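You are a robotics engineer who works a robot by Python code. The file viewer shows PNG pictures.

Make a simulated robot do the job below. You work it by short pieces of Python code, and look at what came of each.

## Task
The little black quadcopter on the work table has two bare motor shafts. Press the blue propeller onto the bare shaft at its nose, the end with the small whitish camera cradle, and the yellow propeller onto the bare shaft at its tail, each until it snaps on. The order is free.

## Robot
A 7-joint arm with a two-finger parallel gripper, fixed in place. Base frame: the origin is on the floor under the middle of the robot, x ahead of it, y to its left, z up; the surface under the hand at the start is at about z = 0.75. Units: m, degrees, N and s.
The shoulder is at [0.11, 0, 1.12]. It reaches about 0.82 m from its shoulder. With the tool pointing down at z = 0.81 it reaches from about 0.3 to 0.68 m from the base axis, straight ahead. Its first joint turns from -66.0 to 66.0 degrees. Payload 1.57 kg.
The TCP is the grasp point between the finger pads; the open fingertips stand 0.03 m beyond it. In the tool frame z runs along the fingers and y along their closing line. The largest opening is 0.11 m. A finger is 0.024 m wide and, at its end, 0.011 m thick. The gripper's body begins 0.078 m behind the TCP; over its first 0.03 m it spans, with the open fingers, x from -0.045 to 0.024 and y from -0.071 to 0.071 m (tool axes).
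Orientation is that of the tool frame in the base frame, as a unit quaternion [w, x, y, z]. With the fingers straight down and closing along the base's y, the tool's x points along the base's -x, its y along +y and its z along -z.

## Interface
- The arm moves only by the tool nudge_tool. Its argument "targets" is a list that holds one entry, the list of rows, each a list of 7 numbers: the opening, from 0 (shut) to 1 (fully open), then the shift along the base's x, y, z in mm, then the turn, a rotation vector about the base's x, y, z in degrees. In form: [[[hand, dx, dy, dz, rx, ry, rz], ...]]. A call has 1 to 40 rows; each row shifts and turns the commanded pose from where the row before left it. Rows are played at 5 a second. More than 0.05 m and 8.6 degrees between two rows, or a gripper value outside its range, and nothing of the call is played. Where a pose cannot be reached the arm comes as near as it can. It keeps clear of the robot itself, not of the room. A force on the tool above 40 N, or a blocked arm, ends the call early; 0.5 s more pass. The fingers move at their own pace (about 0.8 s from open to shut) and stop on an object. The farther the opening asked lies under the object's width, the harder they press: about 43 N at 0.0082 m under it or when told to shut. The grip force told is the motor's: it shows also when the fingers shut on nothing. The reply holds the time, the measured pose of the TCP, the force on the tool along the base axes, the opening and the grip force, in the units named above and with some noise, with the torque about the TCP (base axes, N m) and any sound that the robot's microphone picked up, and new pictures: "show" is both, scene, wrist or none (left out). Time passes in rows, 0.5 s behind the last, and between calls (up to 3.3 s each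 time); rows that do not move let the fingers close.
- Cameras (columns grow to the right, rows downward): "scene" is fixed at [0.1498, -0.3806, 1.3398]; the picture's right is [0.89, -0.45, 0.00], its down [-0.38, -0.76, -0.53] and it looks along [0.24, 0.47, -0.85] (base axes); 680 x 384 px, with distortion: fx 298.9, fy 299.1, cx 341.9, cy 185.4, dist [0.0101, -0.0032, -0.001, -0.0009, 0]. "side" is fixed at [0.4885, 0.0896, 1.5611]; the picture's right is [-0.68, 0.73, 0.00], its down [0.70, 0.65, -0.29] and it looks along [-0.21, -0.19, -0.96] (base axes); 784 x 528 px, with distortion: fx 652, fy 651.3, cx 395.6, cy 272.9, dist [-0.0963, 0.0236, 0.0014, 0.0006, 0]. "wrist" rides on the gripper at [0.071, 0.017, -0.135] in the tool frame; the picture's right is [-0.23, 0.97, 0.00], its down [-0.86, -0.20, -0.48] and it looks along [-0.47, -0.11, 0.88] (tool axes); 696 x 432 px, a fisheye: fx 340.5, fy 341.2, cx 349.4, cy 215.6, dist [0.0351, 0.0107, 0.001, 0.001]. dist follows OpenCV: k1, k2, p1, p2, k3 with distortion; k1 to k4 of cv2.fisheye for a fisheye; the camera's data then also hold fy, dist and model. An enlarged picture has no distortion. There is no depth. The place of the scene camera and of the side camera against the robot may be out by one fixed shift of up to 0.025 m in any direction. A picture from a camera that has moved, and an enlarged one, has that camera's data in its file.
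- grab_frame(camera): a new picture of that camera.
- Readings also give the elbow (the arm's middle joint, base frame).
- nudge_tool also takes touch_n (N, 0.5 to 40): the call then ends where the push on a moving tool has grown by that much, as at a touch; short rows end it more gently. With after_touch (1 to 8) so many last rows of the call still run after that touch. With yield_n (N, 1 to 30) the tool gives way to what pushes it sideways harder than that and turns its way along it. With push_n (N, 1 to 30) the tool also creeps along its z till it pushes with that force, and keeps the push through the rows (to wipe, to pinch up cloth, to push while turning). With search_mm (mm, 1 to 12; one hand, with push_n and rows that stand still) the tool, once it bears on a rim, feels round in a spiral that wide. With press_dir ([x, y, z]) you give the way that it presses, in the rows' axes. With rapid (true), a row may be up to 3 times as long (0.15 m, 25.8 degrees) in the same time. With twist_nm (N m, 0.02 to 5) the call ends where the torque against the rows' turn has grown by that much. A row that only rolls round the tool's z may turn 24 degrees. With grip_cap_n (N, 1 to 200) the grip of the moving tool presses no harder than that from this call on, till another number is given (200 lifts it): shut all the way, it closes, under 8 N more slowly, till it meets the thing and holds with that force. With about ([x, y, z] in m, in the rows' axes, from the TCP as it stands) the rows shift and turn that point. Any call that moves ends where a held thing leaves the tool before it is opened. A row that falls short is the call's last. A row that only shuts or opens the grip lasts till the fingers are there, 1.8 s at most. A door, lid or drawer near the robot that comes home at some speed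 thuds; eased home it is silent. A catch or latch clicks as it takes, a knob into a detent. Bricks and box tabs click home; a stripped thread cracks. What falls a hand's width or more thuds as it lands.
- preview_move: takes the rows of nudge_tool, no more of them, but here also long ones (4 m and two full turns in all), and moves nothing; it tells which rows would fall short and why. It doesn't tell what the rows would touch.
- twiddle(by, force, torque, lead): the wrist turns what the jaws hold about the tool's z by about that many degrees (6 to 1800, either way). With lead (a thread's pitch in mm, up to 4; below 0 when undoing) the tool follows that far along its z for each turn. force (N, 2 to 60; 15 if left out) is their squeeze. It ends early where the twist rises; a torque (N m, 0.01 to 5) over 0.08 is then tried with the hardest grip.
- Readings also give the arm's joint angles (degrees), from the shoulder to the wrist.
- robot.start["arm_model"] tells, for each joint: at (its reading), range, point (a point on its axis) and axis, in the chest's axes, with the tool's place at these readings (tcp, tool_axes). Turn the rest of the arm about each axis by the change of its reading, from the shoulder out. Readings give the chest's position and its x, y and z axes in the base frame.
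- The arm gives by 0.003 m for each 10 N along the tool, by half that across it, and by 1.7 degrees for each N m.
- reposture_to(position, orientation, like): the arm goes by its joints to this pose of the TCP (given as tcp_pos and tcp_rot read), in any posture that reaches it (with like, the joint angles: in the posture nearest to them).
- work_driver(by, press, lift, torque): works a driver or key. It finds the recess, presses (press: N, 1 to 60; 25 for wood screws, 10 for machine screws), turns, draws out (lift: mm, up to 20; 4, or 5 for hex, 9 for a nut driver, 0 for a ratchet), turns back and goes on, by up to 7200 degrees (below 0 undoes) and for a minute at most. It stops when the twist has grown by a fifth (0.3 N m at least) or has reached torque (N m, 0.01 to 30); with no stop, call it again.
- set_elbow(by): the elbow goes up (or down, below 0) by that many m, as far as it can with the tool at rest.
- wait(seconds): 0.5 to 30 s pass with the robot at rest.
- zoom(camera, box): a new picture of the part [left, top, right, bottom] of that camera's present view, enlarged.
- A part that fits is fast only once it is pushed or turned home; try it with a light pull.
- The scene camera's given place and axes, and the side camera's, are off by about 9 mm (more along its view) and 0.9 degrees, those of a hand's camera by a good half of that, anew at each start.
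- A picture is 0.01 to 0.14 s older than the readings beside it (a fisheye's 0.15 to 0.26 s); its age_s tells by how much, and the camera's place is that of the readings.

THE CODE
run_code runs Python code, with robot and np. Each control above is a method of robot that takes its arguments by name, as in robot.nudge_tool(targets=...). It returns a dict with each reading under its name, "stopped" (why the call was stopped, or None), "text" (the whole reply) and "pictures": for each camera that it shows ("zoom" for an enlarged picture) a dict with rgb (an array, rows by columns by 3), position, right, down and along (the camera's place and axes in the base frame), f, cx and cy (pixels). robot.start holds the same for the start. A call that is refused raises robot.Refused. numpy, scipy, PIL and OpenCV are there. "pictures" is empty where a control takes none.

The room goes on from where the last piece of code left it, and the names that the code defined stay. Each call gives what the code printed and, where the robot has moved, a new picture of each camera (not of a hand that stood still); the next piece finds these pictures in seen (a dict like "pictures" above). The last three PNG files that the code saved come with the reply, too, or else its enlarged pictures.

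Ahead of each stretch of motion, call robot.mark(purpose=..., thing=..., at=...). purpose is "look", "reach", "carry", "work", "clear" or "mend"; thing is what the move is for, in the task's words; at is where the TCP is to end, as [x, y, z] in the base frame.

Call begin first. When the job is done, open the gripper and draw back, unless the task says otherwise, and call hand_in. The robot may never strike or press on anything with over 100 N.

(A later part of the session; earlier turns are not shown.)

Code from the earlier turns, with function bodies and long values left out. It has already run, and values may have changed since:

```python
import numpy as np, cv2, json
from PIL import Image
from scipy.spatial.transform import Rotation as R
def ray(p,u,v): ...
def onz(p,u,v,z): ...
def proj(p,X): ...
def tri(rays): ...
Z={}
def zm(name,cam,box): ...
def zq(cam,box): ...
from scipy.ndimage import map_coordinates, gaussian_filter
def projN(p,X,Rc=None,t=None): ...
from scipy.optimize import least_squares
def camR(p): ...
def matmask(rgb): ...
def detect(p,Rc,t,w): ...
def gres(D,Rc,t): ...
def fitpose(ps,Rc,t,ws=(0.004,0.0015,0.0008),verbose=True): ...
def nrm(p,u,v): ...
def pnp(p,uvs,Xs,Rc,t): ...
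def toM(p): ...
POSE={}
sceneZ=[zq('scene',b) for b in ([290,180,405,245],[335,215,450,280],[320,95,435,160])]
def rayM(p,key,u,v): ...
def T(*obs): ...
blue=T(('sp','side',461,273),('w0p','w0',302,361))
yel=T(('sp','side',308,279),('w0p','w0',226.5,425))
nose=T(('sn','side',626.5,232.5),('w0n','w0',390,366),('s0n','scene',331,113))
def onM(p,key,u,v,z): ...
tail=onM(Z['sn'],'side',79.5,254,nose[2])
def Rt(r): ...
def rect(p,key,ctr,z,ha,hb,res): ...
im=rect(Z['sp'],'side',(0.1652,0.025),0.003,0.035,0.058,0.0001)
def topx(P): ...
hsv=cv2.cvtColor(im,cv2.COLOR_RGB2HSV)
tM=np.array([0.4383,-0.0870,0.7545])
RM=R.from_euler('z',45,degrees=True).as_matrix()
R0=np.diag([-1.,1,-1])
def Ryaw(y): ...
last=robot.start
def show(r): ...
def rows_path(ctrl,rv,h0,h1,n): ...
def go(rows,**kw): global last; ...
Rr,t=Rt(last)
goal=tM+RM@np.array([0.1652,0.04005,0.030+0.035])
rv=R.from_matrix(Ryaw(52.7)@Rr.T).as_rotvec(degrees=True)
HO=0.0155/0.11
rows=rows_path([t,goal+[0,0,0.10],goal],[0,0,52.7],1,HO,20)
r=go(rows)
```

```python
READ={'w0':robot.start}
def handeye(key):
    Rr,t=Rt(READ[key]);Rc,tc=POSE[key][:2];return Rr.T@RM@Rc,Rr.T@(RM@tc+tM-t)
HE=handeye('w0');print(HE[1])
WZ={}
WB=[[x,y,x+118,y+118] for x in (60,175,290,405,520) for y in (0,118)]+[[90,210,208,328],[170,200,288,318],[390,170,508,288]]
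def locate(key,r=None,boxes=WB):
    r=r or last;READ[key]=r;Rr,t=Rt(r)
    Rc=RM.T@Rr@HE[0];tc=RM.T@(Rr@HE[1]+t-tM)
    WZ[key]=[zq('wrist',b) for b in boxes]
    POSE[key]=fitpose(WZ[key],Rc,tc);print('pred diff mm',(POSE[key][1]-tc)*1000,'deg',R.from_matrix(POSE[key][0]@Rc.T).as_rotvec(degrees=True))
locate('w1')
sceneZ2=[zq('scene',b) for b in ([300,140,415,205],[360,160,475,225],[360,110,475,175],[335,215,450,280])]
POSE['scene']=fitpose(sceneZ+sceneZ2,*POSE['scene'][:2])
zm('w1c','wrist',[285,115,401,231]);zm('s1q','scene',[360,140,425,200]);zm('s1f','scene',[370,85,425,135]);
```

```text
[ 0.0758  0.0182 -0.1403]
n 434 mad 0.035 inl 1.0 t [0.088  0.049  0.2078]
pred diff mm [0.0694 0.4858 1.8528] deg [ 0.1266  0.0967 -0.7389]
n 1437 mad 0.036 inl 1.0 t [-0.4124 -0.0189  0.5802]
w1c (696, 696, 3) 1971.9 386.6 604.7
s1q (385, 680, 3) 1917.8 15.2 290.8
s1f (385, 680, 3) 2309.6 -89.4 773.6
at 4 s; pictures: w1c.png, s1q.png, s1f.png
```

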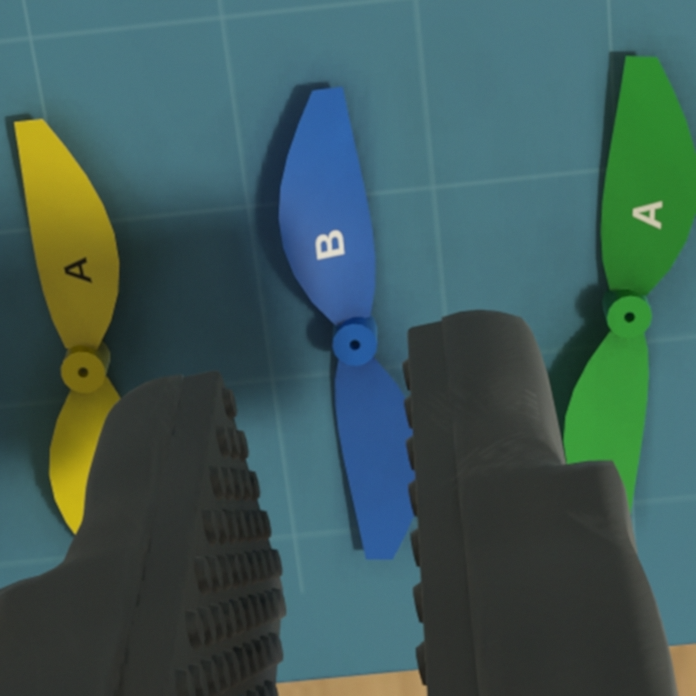

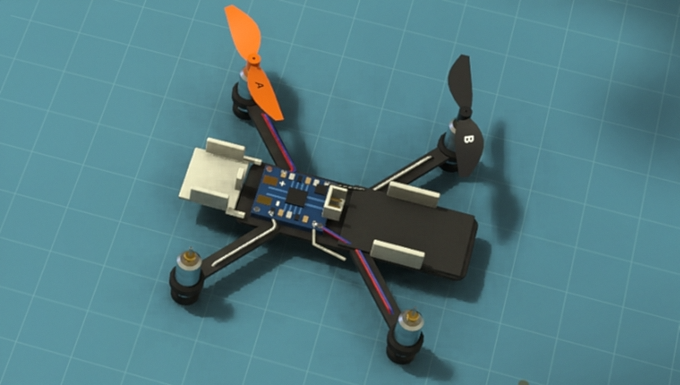

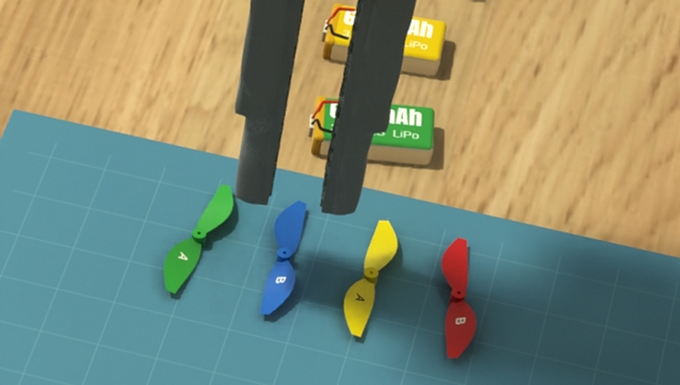

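```python
blue=T(('sp','side',461,273),('w0p','w0',302,361),('w1c','w1',354.7,344.5),('s1f','scene',284.5,253))
yel=T(('sp','side',308,279),('w0p','w0',226.5,425),('w1c','w1',83,372),('s1f','scene',371,272.5))
fr=T(('w1c','w1',409,328),('s1f','scene',268.5,205));fl=T(('w1c','w1',220,373),('s1f','scene',321,212))
c1=T(('s0n','scene',371,353),('fw','w0',66,133))
def toC(X,key): return (X-POSE[key][1])@POSE[key][0]
def fromC(X,key): return POSE[key][0]@X+POSE[key][1]
print(toC(fr,'w1'),toC(fl,'w1'),toC(c1,'w0'))
# fingertip frame from wrist camera only
def ncam(n,u,v): p=Z[n];return np.array([(u-p['cx'])/p['f'],(v-p['cy'])/p['f']])
obs=[(ncam('fw',66,133),1,1,.11),(ncam('fw2',478,92),1,-1,.11),(ncam('w1c',409,328),1,1,.0157),(ncam('w1c',220,373),1,-1,.0157),(ncam('fw2',542,238),-1,-1,.11),(ncam('fw',76,250),-1,1,.11),(ncam('w1c',275,548),-1,-1,.0157)]
def f(x,n=6):
    Rh=R.from_rotvec(x[:3]).as_matrix()@HE[0];th=HE[1]+x[3:6];o=[]
    for nn,sx,sy,w in obs[:n]:
        c=(np.array([sx*x[7],sy*(w/2+x[6]),0.03])-th)@Rh;o+=list((c[:2]/c[2]-nn)*1500*(1 if sx>0 else 0.4))
    return np.r_[o,x[:3]/0.01]
s=least_squares(f,np.r_[np.zeros(7),0.012]);print(s.x,np.degrees(s.x[:3]),f(s.x).round(1))
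FR=R.from_rotvec(s.x[:3]).as_matrix()@HE[0];Ft=HE[1]+s.x[3:6];print(Ft)
def toolM(key):
    Rc,tc=POSE[key][:2];Rm=Rc@FR.T;t=tc-Rm@Ft;return Rm,t
for k in ('w0','w1'):
    Rm,t=toolM(k);print(k,'tip',(t+Rm@[0,0,.03])*1000,R.from_matrix(RM@Rm@R0.T).as_euler('zyx',degrees=True))
zm('s1n','scene',[360,178,415,202]);zm('sn2','side',[290,285,380,315]);zm('w1q','wrist',[130,0,250,100]);
```

```text
[165.23  39.92   4.77] [0.06 0.26 0.01 0.3 ]
[165.16   9.9    5.  ] [0.15 0.18 0.03 0.26]
[151.86  46.37  37.17] [0.1 0.1]
[154.24  28.97  37.15] [0.32 0.32]
[-198.44    7.41  207.38] [0.06 0.06]
[ 0.002  -0.0253  0.1805] [-0.0151 -0.0216  0.1823] [ 0.0487 -0.0347  0.1766]
[-0.0042 -0.0027 -0.0019 -0.0003  0.0004  0.0019  0.001   0.0115] [-0.2398 -0.1537 -0.1094] [-0.2 -0.2  0.4  0.4  0.2  1.2 -0.4 -1.5 -0.7 -0.2  0.6  0.4 -0.4 -0.3
 -0.2]
[ 0.0755  0.0186 -0.1384]
w0 tip [-231.049   -39.9673  209.7654] [-0.1086  0.2685 -0.2397]
w1 tip [163.7766  39.0507  38.8709] [51.8739  0.2208 -0.4492]
s1n (385, 680, 3) 3693.8 -224.1 135.1
sn2 (527, 784, 3) 5656.4 919.0 27.5
w1q (696, 696, 3) 1286.4 1095.3 1116.6
at 4 s; pictures: s1n.png, sn2.png, w1q.png
```

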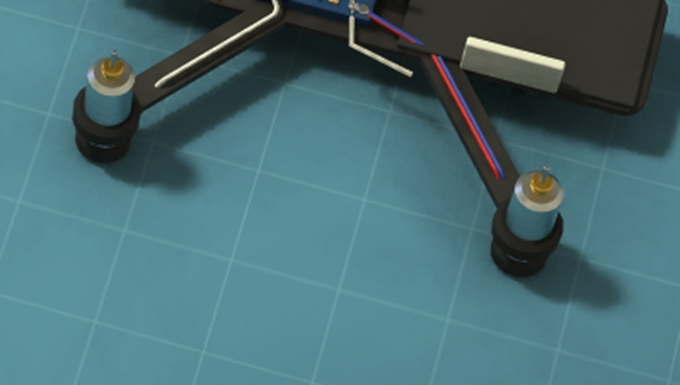

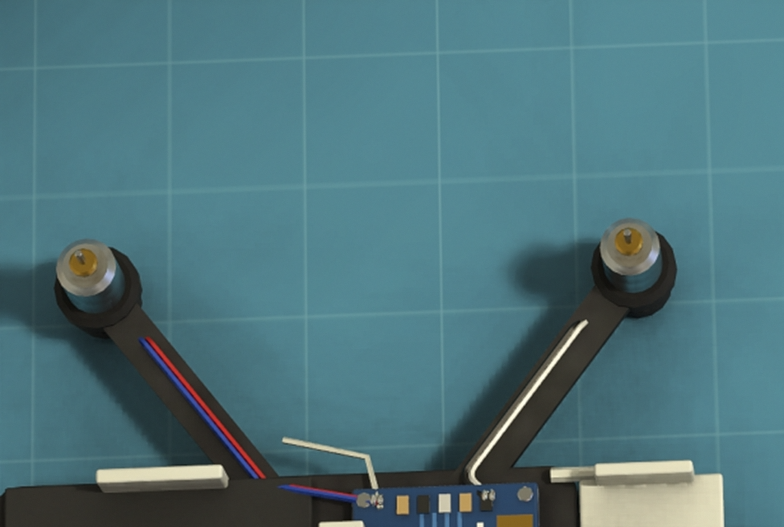

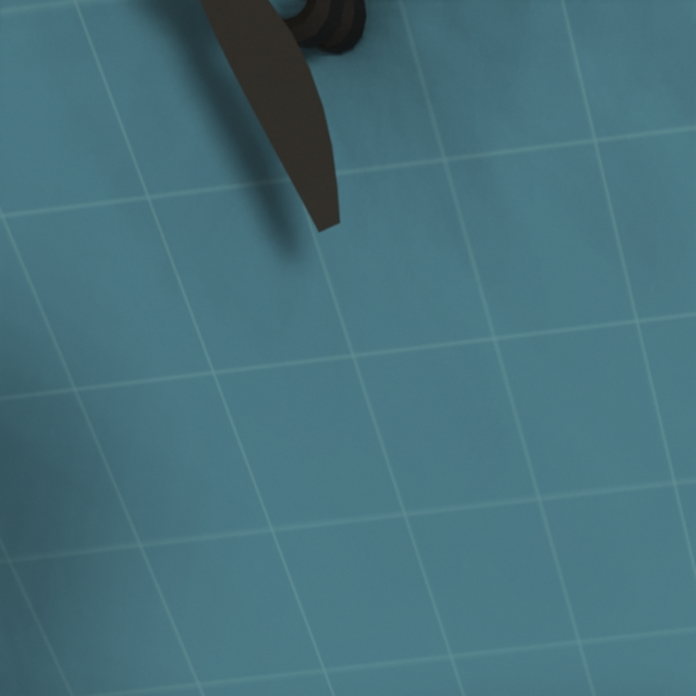

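```python
nose=T(('sn','side',626.5,232.5),('w0n','w0',390,366),('s1n','scene',114.3,51.5))
tail=T(('sn','side',79.5,254),('s1n','scene',545.3,168))
Rm,t=toolM('w1');tip=t+Rm@[0,0,.03]
d=RM@np.array([0.1652-0.0003-tip[0],0.040-tip[1],-0.0335]);print(d)
goal=Rt(last)[1]+d
robot.mark(purpose='reach',thing='blue propeller',at=list(map(float,goal+[0,0,-0.004])))
rows=rows_path([[0,0,0],[d[0],d[1],d[2]*0.4],d],[0,0,0.7],HO,HO,8)
go(rows,touch_n=4)
locate('w2');Rm,t=toolM('w2');print('tip',(t+Rm@[0,0,.03])*1000,R.from_matrix(RM@Rm@R0.T).as_euler('zyx',degrees=True))
zm('w2c','wrist',[285,130,401,246]);zm('s2f','scene',[370,90,425,140]);
```

```text
[-52.73  38.95  30.27] [0.02 0.16 0.17]
[-52.77 -38.95  29.84] [0.08 0.08]
[ 0.0001  0.0015 -0.0335]
t 6.4 pos [0.5263 0.0602 0.7855] rv [53.23  0.31 -0.15] F [-1.0, -0.4, 0.1] T [-0.03, -0.02, 0.0] w 0.0158 g 0.0 stop None
n 412 mad 0.041 inl 1.0 t [0.0885 0.0492 0.1735]
pred diff mm [-0.9958  0.4566  1.8036] deg [-0.0557  0.088  -0.0615]
tip [164.3128  40.7919   4.4601] [53.0635  0.2309 -0.5221]
w2c (696, 696, 3) 1987.0 386.9 515.2
s2f (385, 680, 3) 2305.8 -88.7 733.9
at 6 s; pictures: scene, wrist, side, w2c.png, s2f.png
```

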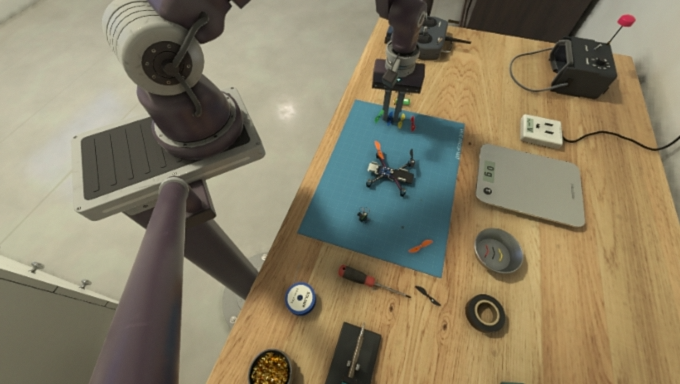

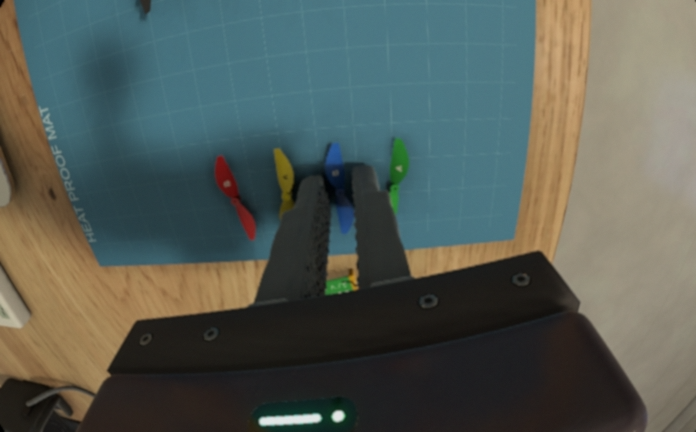

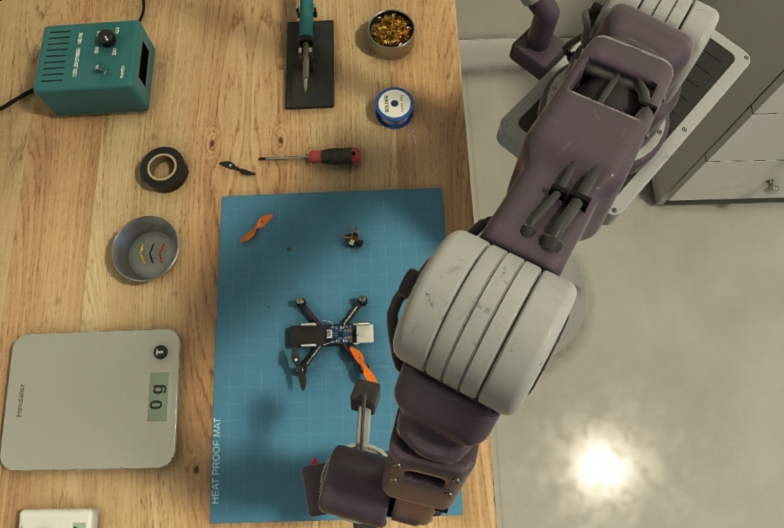

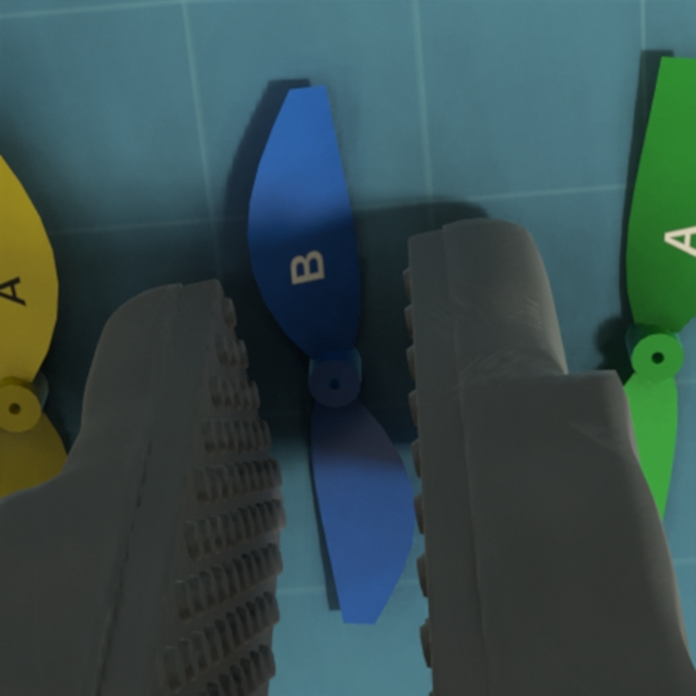

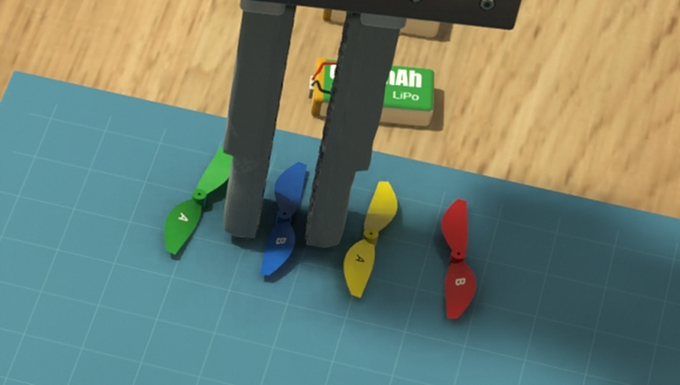

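```python
T(('w2c','w2',290,89),('sp','side',449,128));T(('w2c','w2',326,85),('sp','side',467,127))
T(('w2c','w2',409,237),('s2f','scene',256.5,238));T(('w2c','w2',219,279),('s2f','scene',306,245))
d=RM@np.array([0.6,-0.6,0])
rows=[[HO,d[0]/2,d[1]/2,-0.8,0,0,0]]*2+[[HO,0,0,-0.4,0,0,0]]*10
r=go(rows,touch_n=1.5);print(r['text'])
def tipinfo(key):
    Rm,t=toolM(key);tip=t+Rm@[0,0,.03];print(key,'tip',tip*1000,R.from_matrix(RM@Rm@R0.T).as_euler('zyx',degrees=True));return tip
locate('w3');tipinfo('w3')
zm('w3c','wrist',[285,130,401,246]);
```

```text
[137.78  38.41   2.6 ] [0.16 0.16]
[137.71  41.78   2.54] [0.04 0.04]
[152.12  47.08   3.68] [0.86 0.86]
[154.91  29.92   2.95] [0.35 0.35]
t 8.5 pos [0.5252 0.0601 0.783 ] rv [53.23  0.15 -0.21] F [0.2, 0.2, 0.2] T [0.0, 0.03, 0.01] w 0.0158 g 0.1 stop stopped in row 8: the force on the tool changed by as much as was asked; the commanded pose now lies on the row's line, as far along as the tool got
time: 8.5
tcp_pos: [0.5252, 0.0601, 0.783]
tcp_rot: [-0.002, -0.448, 0.894, -0.001]
contact_force: [0.2, 0.2, 0.2]
ft_torque: [0.0, 0.03, 0.01]
width: 0.0158
gripper_force: 0.1
joint angles: [-11.0, 63.6, 5.1, 100.1, -16.1, 17.1, -24.5]
elbow: [0.4158, 0.062, 1.2438]
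joints allow a turn about the tool's z of: [260.0, -190.0]
chest position: [0.11, -0.0001, 1.1211]
chest axes: [[1.0, 0.0, 0.0], [0.0, 1.0, 0.0], [0.0, 0.0, 1.0]]
stopped in row 8: the force on the tool changed by as much as was asked; the commanded pose now lies on the row's line, as far along as the tool got
n 402 mad 0.04 inl 1.0 t [0.0887 0.0486 0.1692]
pred diff mm [ 0.2206 -1.2098  0.1573] deg [ 0.0606  0.1164 -0.0933]
w3 tip [164.6278  40.0614   0.2611] [53.0318  0.1796 -0.5112]
w3c (696, 696, 3) 1987.0 386.9 515.2
at 8 s; pictures: scene, wrist, side, w3c.png
```

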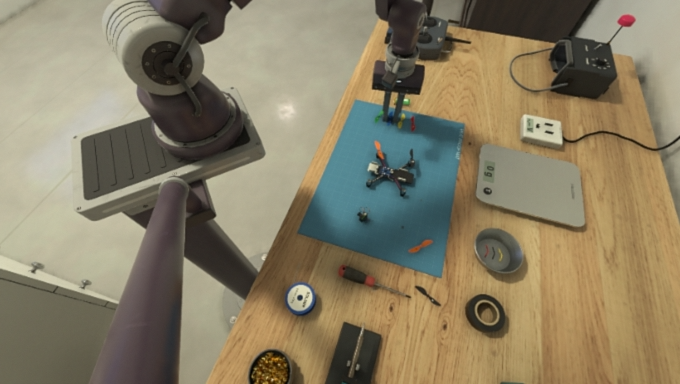

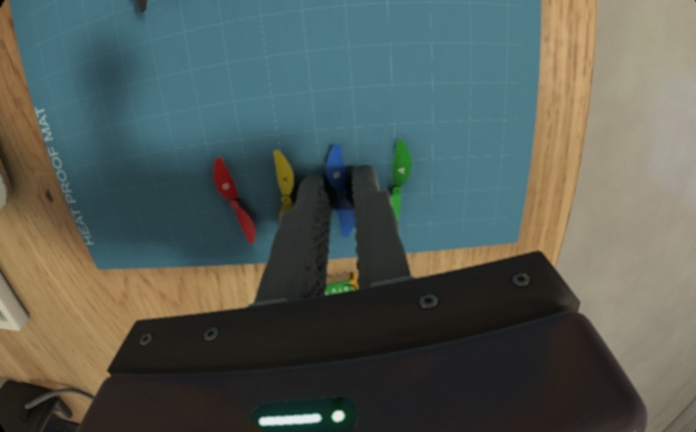

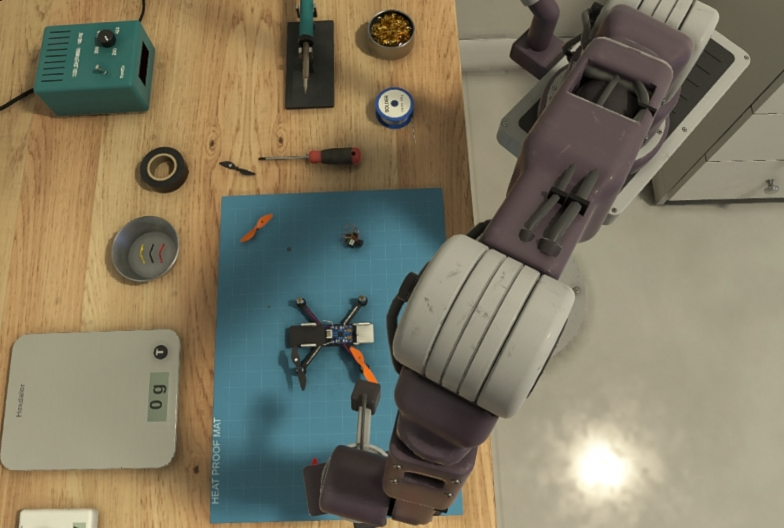

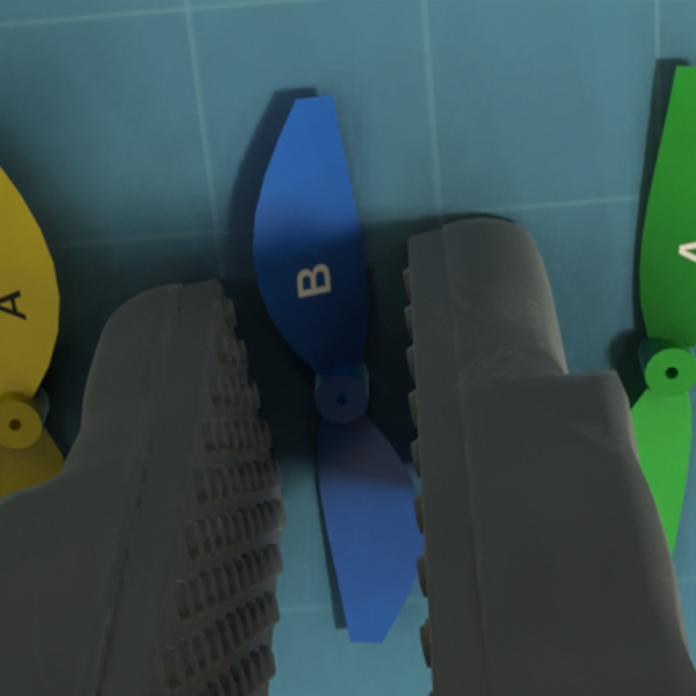

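```python
r=go([[0,0,0,0.15,0,0,0]]+[[0,0,0,0,0,0,0]]*6,grip_cap_n=18);print(r['text'])
locate('w4');tipinfo('w4')
zm('w4c','wrist',[285,130,401,246]);zm('s4f','scene',[385,105,410,130]);
```

```text
t 10.6 pos [0.5253 0.0601 0.7831] rv [53.39  0.1  -0.05] F [-0.6, -0.4, 0.1] T [0.0, -0.03, -0.01] w 0.0074 g 30.3 stop None
time: 10.6
tcp_pos: [0.5253, 0.0601, 0.7831]
tcp_rot: [-0.001, -0.449, 0.893, 0.0]
contact_force: [-0.6, -0.4, 0.1]
mean force: [0.0, 0.17, 0.35]
ft_torque: [0.0, -0.03, -0.01]
width: 0.0074
gripper_force: 30.3
joint angles: [-11.0, 63.6, 5.1, 100.2, -16.2, 17.1, -24.6]
elbow: [0.4158, 0.062, 1.2438]
joints allow a turn about the tool's z of: [260.0, -200.0]
chest position: [0.11, -0.0001, 1.1211]
chest axes: [[1.0, 0.0, 0.0], [0.0, 1.0, 0.0], [0.0, 0.0, 1.0]]
n 404 mad 0.041 inl 1.0 t [0.0888 0.0483 0.1693]
pred diff mm [ 0.5945 -1.0191  0.2816] deg [-0.0232  0.2723 -0.0339]
w4 tip [164.6973  40.0473   0.2864] [53.2447  0.1782 -0.5269]
w4c (696, 696, 3) 1987.0 386.9 515.2
s4f (385, 680, 3) 4619.3 -519.4 1239.0
at 11 s; pictures: scene, wrist, side, w4c.png, s4f.png
```

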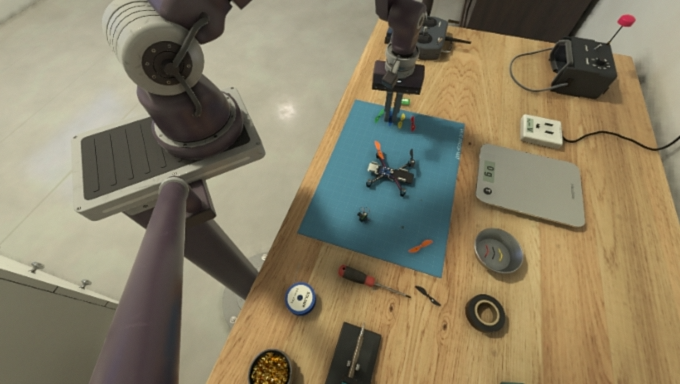

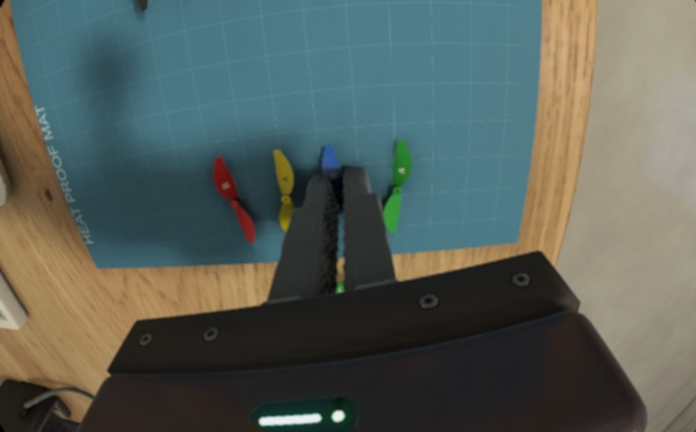

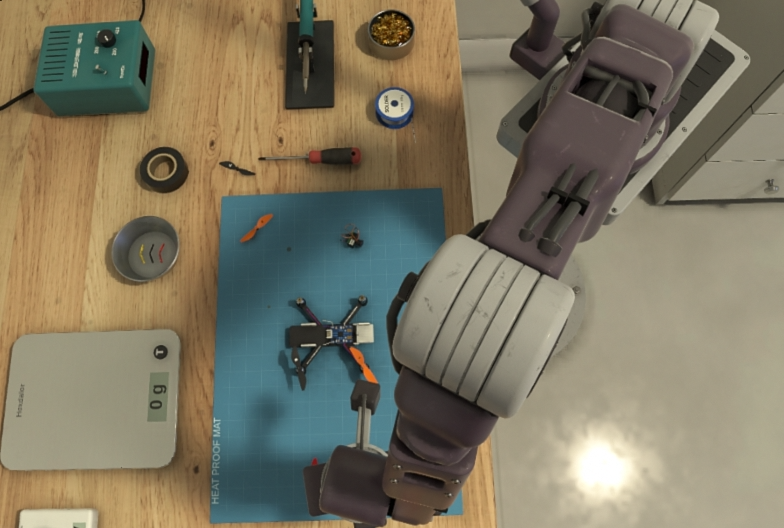

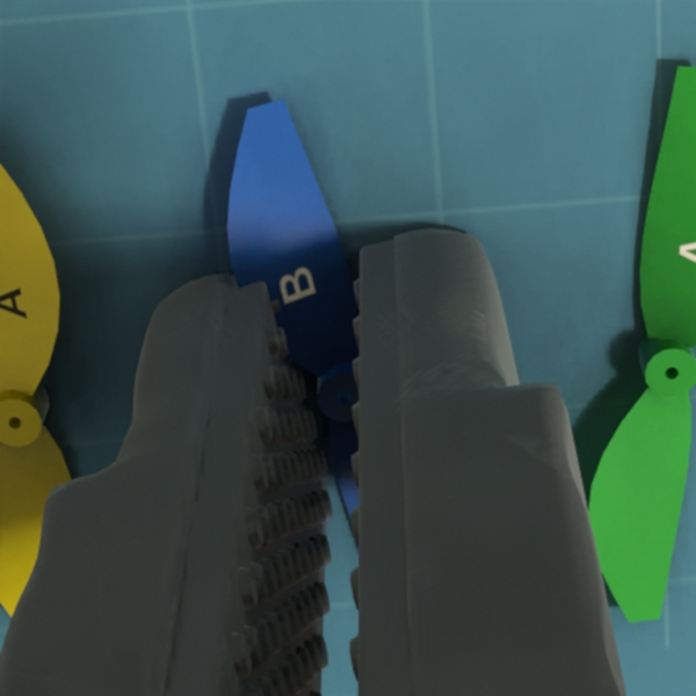

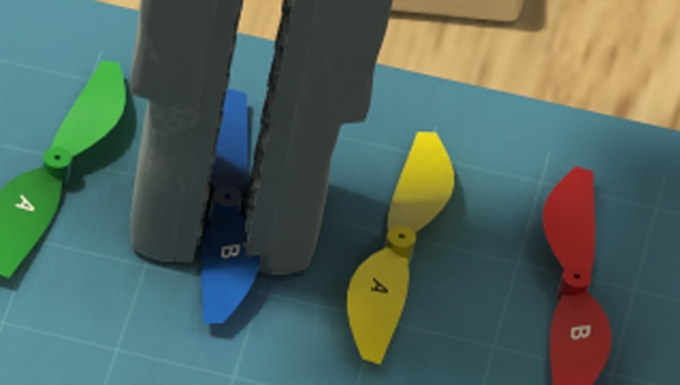

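```python
def crop(n,u,v,h=40,k=8,gain=None):
    im=Z[n]['rgb'][v-h:v+h,u-h:u+h].astype(float);g=gain or 235/np.percentile(im,99.5)
    return cv2.resize(np.clip(im*g,0,255).astype(np.uint8),None,fx=k,fy=k,interpolation=cv2.INTER_CUBIC)
def hole(n,u,v,sig=3.5,ch=None,h=6):
    im=Z[n]['rgb'].astype(float);g=im.sum(2) if ch is None else im[...,ch]
    L=gaussian_filter(g,sig*1.6)-gaussian_filter(g,sig)
    u=int(round(u));v=int(round(v));w=L[v-h:v+h+1,u-h:u+h+1];j,i=np.unravel_index(w.argmax(),w.shape);j+=v-h;i+=u-h
    return (i+0.5*(L[j,i-1]-L[j,i+1])/(L[j,i-1]-2*L[j,i]+L[j,i+1]),j+0.5*(L[j-1,i]-L[j+1,i])/(L[j-1,i]-2*L[j,i]+L[j+1,i]))
h1=hole('w1c',355,344,3,2);h2=hole('w2c',334,383,3,2);h3=hole('w3c',342,399,3,2);h4=hole('w4c',343,398,3,2);hs=hole('s4f',227,196,2,2);hp=hole('sp',461,273,2,2)
print(h1,h2,h3,h4,hs,hp)
blue=T(('sp','side',*hp),('w1c','w1',*h1),('w2c','w2',*h2),('w3c','w3',*h3))
for n,k,h in [('w1c','w1',h1),('w2c','w2',h2),('w3c','w3',h3),('w4c','w4',h4),('s4f','scene',hs)]: print(n,onM(Z[n],k,*h,0.005)*1000)
print('yellow by scene',onM(Z['s4f'],'scene',*hole('s4f',401,236,2,0),0.005)*1000)
T(('w4c','w4',248,108),('s4f','scene',228,324));T(('w4c','w4',284,99),('s4f','scene',208,323))
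print('far tip',onM(Z['s4f'],'scene',246,92,0.0026),'near',onM(Z['s4f'],'scene',208,323,0.0026))
Image.fromarray(np.hstack([crop('w3c',342,398,k=6),crop('w4c',342,398,k=6)])).save('c.png')
```

```text
(np.float64(354.6162309865123), np.float64(344.26087238329194)) (np.float64(334.2710947401383), np.float64(383.9047857746317)) (np.float64(341.58821341596007), np.float64(398.55705947331194)) (np.float64(348.16733250394486), np.float64(404.93949426786025)) (np.float64(227.1287239557255), np.float64(195.7612649335813)) (np.float64(460.7186090862729), np.float64(272.6830343841763))
[165.15  39.92   5.06] [0.02 0.07 0.07 0.01]
w1c [165.1007  39.9153   5.    ]
w2c [165.2508  39.8994   5.    ]
w3c [165.1668  39.9295   5.    ]
w4c [165.9388  40.458    5.    ]
s4f [165.1897  39.9305   5.    ]
yellow by scene [165.2067   9.7733   5.    ]
[138.43  33.72   2.81] [0.55 0.55]
[137.95  36.93   2.52] [0.48 0.48]
far tip [0.1928 0.0428 0.0026] near [0.138  0.0365 0.0026]
at 11 s; pictures: c.png
```

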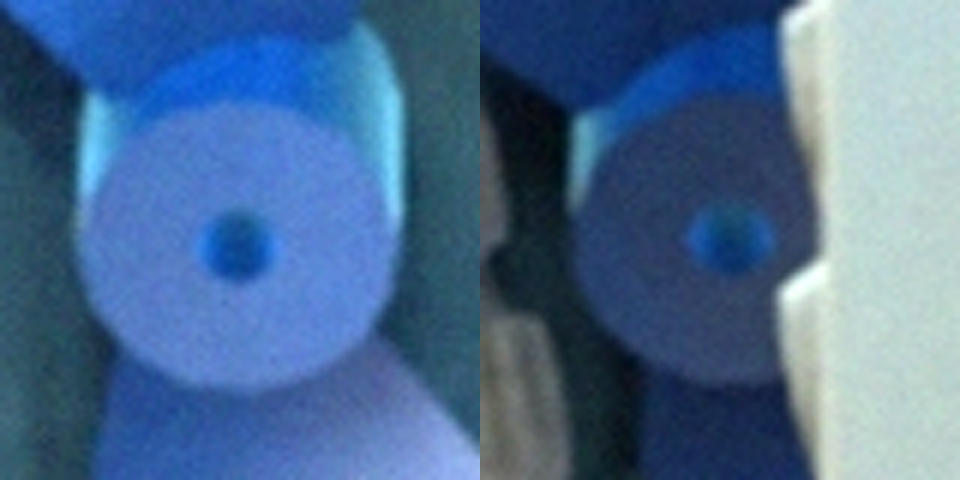

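```python
hubM=onM(Z['w4c'],'w4',343.2,397.2,0.005);print(hubM)
HUB=toC(hubM,'w4');AX=POSE['w4'][0].T@np.array([0,0,1.])
nose=np.array([-0.05275,0.03893,0.030]);tail=np.array([-0.05275,-0.03893,0.030])
def hubinfo(key,tg):
    top=fromC(HUB,key);ax=POSE[key][0]@AX;bot=top-0.005*ax
    print(key,'hub bottom - shaft tip mm',((bot-tg)*1000).round(2),'axis deg',np.degrees(ax[:2]).round(2));return bot-tg,ax
d=RM@(nose+[0,0,0.010]-hubM);t=Rt(last)[1]
rows=rows_path([[0,0,0],[0,0,0.075],d+[0,0,0.05],d],[0,0,0],0,0,18)
P=np.cumsum(np.array(rows)[:,1:4],0)@RM+hubM*1000;print(P[::2].round(0))
robot.mark(purpose='carry',thing='blue propeller',at=list(map(float,t+d)))
go(rows)
WB2=[[x,y,x+118,y+118] for x in (60,175,290,405,520) for y in (0,118)]+[[30,215,148,333],[150,205,268,323],[400,160,518,278]]
locate('w5',boxes=WB2);tipinfo('w5');hubinfo('w5',nose)
zm('w5c','wrist',[285,130,401,246]);zm('s5f','scene',[358,168,383,193]);
```

```text
[0.1651 0.0401 0.005 ]
[[165.  40.   7.]
 [162.  40.  21.]
 [145.  40.  41.]
 [108.  40.  59.]
 [ 56.  40.  69.]
 [  5.  39.  70.]
 [-32.  39.  62.]
 [-49.  39.  50.]
 [-53.  39.  41.]]
t 14.6 pos [ 0.3743 -0.094   0.817 ] rv [53.39  0.1  -0.05] F [-0.5, 0.3, -0.2] T [0.03, -0.02, 0.03] w 0.0074 g 31.1 stop None
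n 552 mad 0.029 inl 1.0 t [-0.1283  0.0474  0.2047]
pred diff mm [-0.7946  0.2069  1.7819] deg [-0.0528  0.2354 -0.0127]
w5 tip [-52.3182  39.0224  35.74  ] [53.2656  0.1311 -0.5217]
w5 hub bottom - shaft tip mm [0.86 0.12 5.45] axis deg [-0.04  0.03]
w5c (696, 696, 3) 1987.0 386.9 515.2
s5f (385, 680, 3) 4604.0 -101.1 267.6
at 15 s; pictures: scene, wrist, side, w5c.png, s5f.png
```

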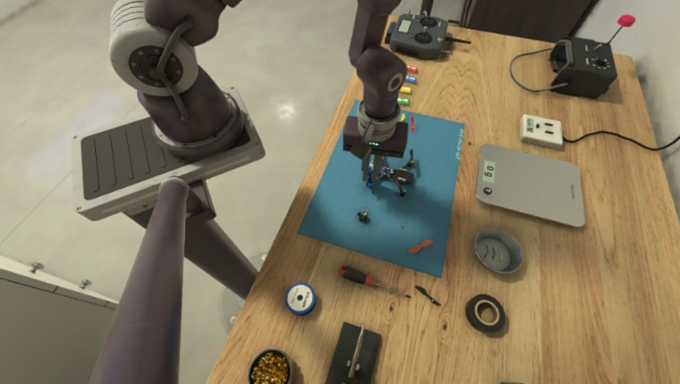

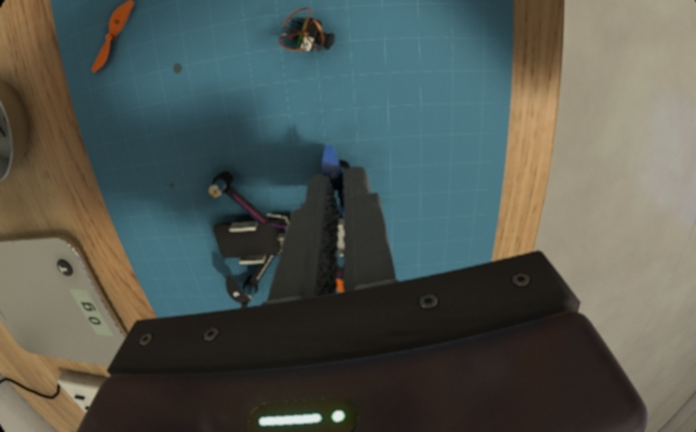

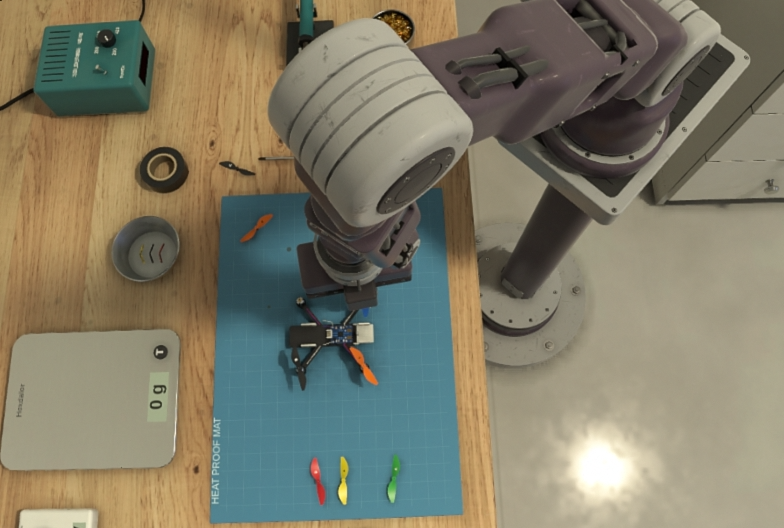

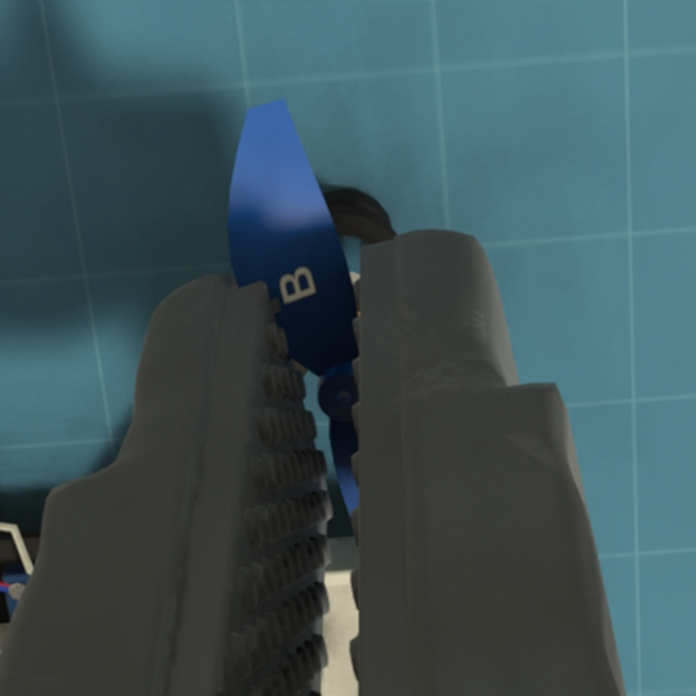

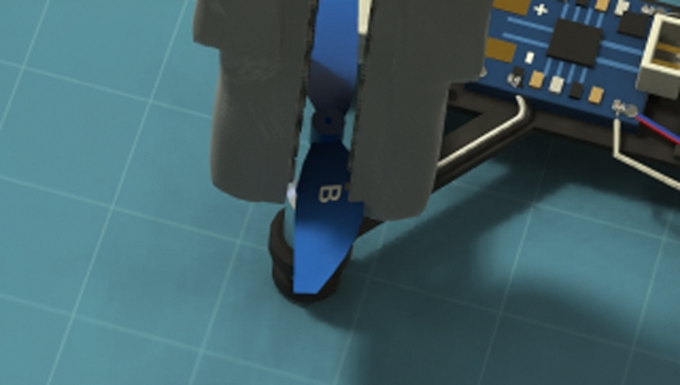

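```python
zm('w5t','wrist',[165,130,281,246])
print('tail predicted',projN(Z['w5t'],tail,*POSE['w5'][:2]),'hub in scene predicted',projN(Z['s5f'],fromC(HUB,'w5'),*POSE['scene'][:2]),hole('s5f',328,120,2,0))
e,ax=hubinfo('w5',nose)
d=RM@(np.array([0,0,0.0013])-e)
robot.mark(purpose='carry',thing='blue propeller',at=list(map(float,Rt(last)[1]+d)))
go(rows_path([[0,0,0],[d[0],d[1],d[2]*0.3],d],[0,0,0],0,0,4))
locate('w6',boxes=WB2);hubinfo('w6',nose)
u,v=projN(Z['w5t'],tail,*POSE['w5'][:2]);ui,vi=int(u),int(v)
im=crop('w5t',ui,vi,h=60,k=6);cv2.circle(im,(int((u-ui+60.5)*6),int((v-vi+60.5)*6)),32,(255,0,0),1);Image.fromarray(im).save('c.png')
```

```text
w5t (696, 696, 3) 1730.9 1048.5 506.0
tail predicted [310.1415 408.8139] hub in scene predicted [325.9835 118.0427] (np.float64(327.91837581276343), np.float64(119.99442989445207))
w5 hub bottom - shaft tip mm [0.86 0.12 5.45] axis deg [-0.04  0.03]
t 15.6 pos [ 0.3735 -0.0963  0.8143] rv [53.39  0.1  -0.05] F [0.0, 0.3, 0.5] T [-0.01, 0.01, -0.01] w 0.0074 g 30.0 stop None
n 533 mad 0.028 inl 1.0 t [-0.1294  0.0464  0.2019]
pred diff mm [0.3131 0.321  1.7167] deg [-0.0272  0.2829 -0.0244]
w6 hub bottom - shaft tip mm [-0.37 -0.77  2.62] axis deg [0.01 0.  ]
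at 16 s; pictures: scene, wrist, side, w5t.png, c.png
```

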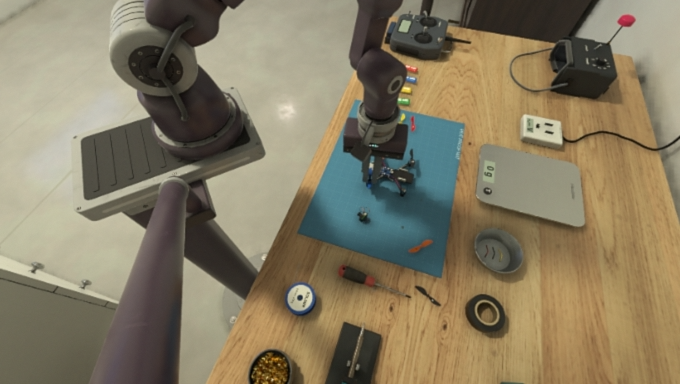

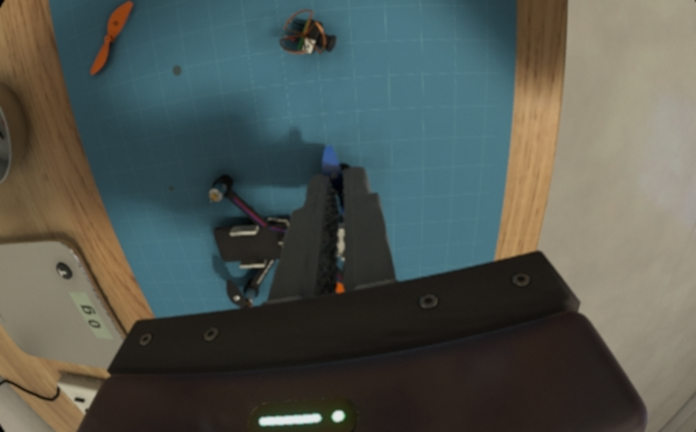

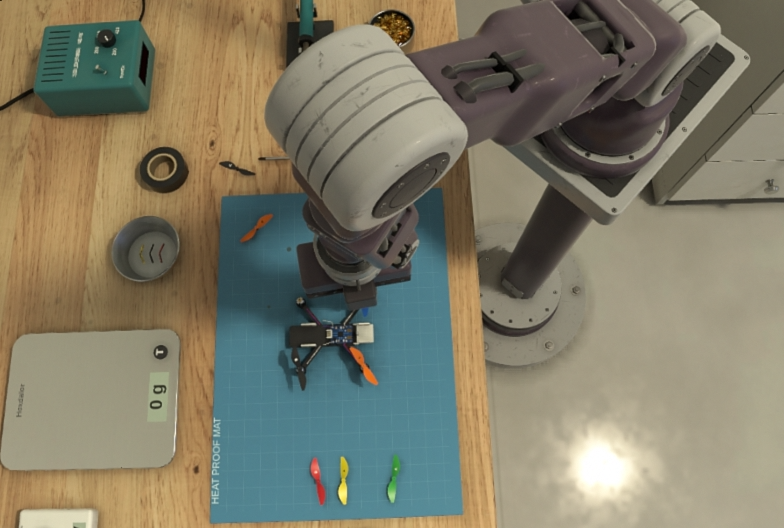

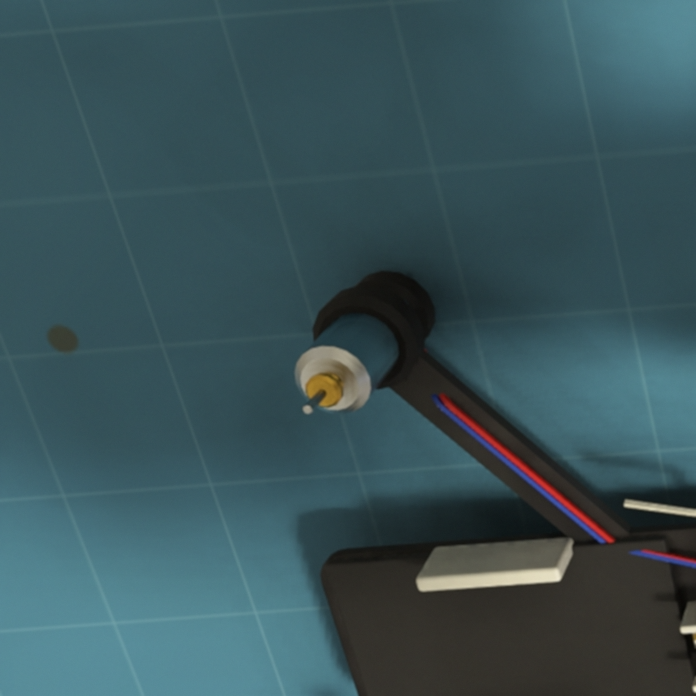

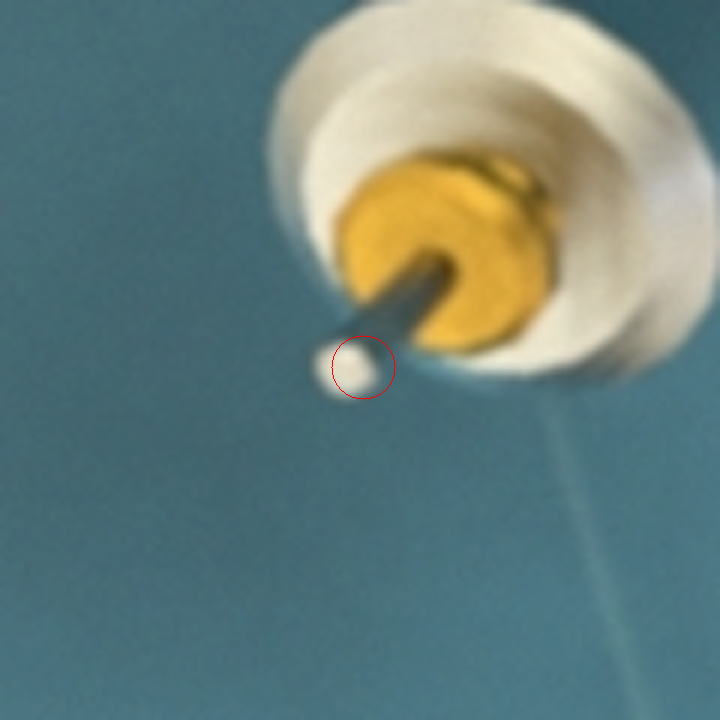

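```python
T(('sn','side',626.5,232.5),('w0n','w0',390,366),('s1n','scene',114.3,51.5))
T(('sn','side',79.5,254),('s1n','scene',545.3,168),('w5t','w5',307.2,409))
for z in (0.030,0.0303):
  for n,k,u,v in [('sn','side',626.5,232.5),('w0n','w0',390,366),('s1n','scene',114.3,51.5),('sn','side',79.5,254),('s1n','scene',545.3,168),('w5t','w5',307.2,409)]: print(n,onM(Z[n],k,u,v,z)*1000)
print('hub5',fromC(HUB,'w5')*1000,onM(Z['s5f'],'scene',327.9,120,fromC(HUB,'w5')[2])*1000)
last=robot.wait(seconds=0.5);show(last)
locate('w7',boxes=WB2);hubinfo('w7',nose)
ims=[]
for n,u,v in [('sn',626,232),('w0n',390,366),('s1n',114,51),('sn',79,254),('s1n',545,168)]:
    im=crop(n,u,v,h=20,k=8);cv2.drawMarker(im,(164,164),(255,0,0),cv2.MARKER_CROSS,8,1);ims.append(im)
Image.fromarray(np.vstack([np.hstack(ims[:3]),np.hstack(ims[3:]+[ims[0]*0])])).save('c.png')
```

```text
[-52.73  38.95  30.27] [0.02 0.16 0.17]
[-52.8  -39.02  30.05] [0.19 0.07 0.19]
sn [-52.8205  38.9411  30.    ]
w0n [-52.4531  39.0955  30.    ]
s1n [-52.6538  38.8278  30.    ]
sn [-52.7359 -38.8518  30.    ]
s1n [-52.8604 -39.0199  30.    ]
w5t [-52.7545 -39.26    30.    ]
sn [-52.7394  38.9544  30.3   ]
w0n [-52.6406  39.0847  30.3   ]
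s1n [-52.8499  38.7963  30.3   ]
sn [-52.6548 -38.8085  30.3   ]
s1n [-53.0564 -39.0089  30.3   ]
w5t [-52.8843 -39.1112  30.3   ]
hub5 [-51.8926  39.053   40.4538] [-52.1291  38.7085  40.4538]
t 16.1 pos [ 0.3736 -0.0963  0.8143] rv [53.39  0.1  -0.05] F [-0.2, 0.4, -0.2] T [0.02, 0.04, 0.01] w 0.0074 g 30.6 stop None
n 528 mad 0.028 inl 1.0 t [-0.1292  0.0466  0.2007]
pred diff mm [0.4436 0.5137 0.5135] deg [-0.0548  0.2726 -0.0327]
w7 hub bottom - shaft tip mm [-0.14 -0.74  1.44] axis deg [0.   0.03]
at 16 s; pictures: scene, wrist, side, c.png
```

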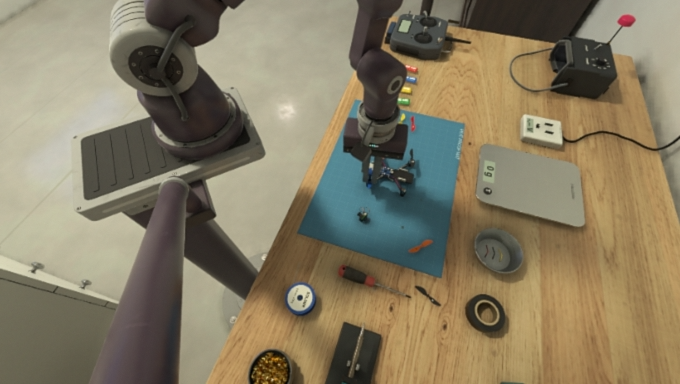

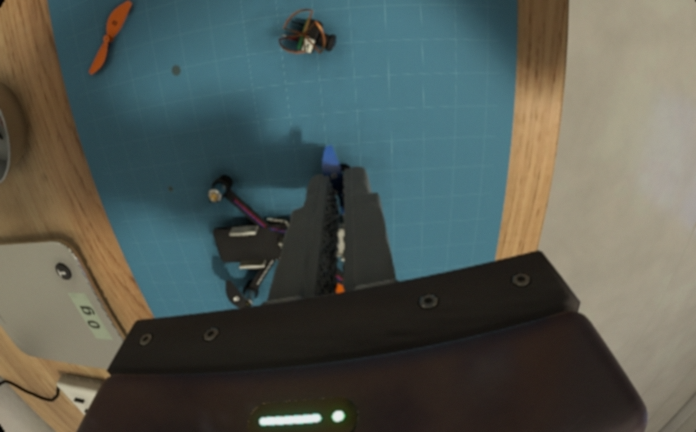

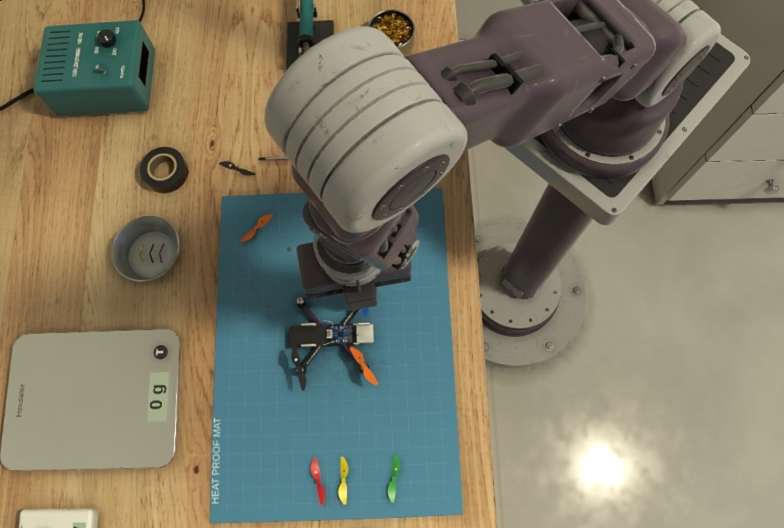

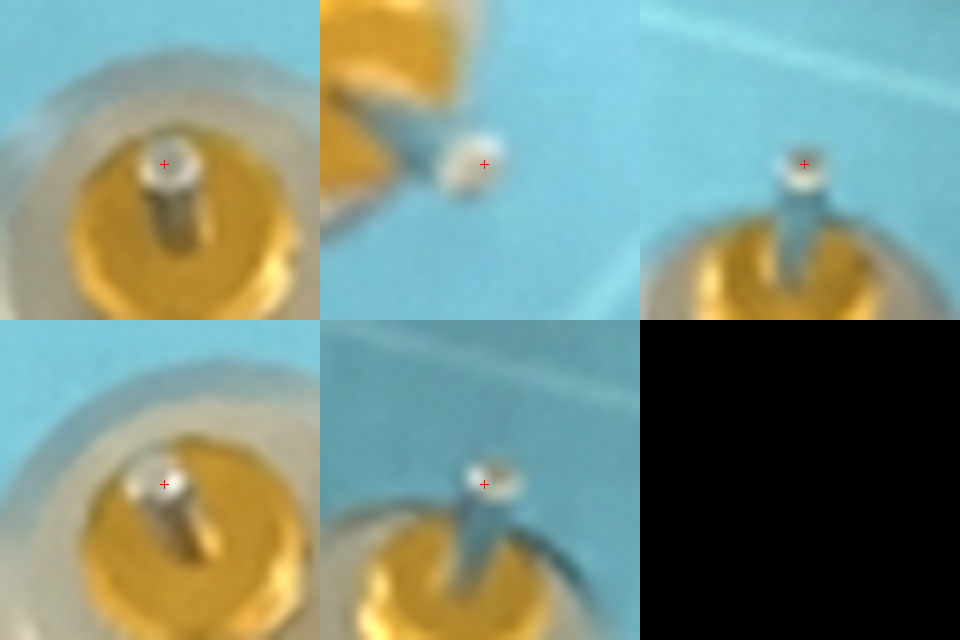

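```python
nose=T(('sn','side',626.8,232.2),('w0n','w0',388.5,366),('s1n','scene',113.9,51.6))
tail=T(('sn','side',78,253.6),('s1n','scene',546.3,167.7))
e,ax=hubinfo('w7',nose)
d=RM@(np.array([0,0,0.0008])-e)*1000
STILL=[0,0,0,0,0,0,0]
go([[0,*(d/2),0,0,0]]*2+[STILL]*3)
locate('w8',boxes=WB2);hubinfo('w8',nose)
zm('w8c','wrist',[285,130,401,246]);zm('s8f','scene',[358,168,383,193]);
pp=projN(Z['s8f'],fromC(HUB,'w8'),*POSE['scene'][:2]);print(pp,hole('s8f',*pp,2,0,h=4))
Image.fromarray(np.hstack([crop('w4c',342,398,k=6),crop('w8c',342,398,k=6)])).save('c.png')
```

```text
[-52.8   38.95  30.2 ] [0.05 0.05 0.08]
[-52.79 -39.12  30.04] [0.06 0.06]
w7 hub bottom - shaft tip mm [-0.09 -0.75  1.23] axis deg [0.   0.03]
t 17.2 pos [ 0.3732 -0.0947  0.8136] rv [53.39  0.1  -0.05] F [-0.4, -0.1, 0.3] T [-0.03, 0.02, 0.02] w 0.0074 g 30.4 stop None
n 527 mad 0.029 inl 1.0 t [-0.1296  0.0475  0.1997]
pred diff mm [-0.7424  0.0664  0.2264] deg [-0.0546  0.2753 -0.0346]
w8 hub bottom - shaft tip mm [-0.43  0.21  0.24] axis deg [0.   0.03]
w8c (696, 696, 3) 1987.0 386.9 515.2
s8f (385, 680, 3) 4604.0 -101.1 267.6
[320.1294 144.9813] (np.float64(320.9437290182831), np.float64(145.62672676630302))
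at 17 s; pictures: scene, wrist, side, w8c.png, s8f.png, c.png
```

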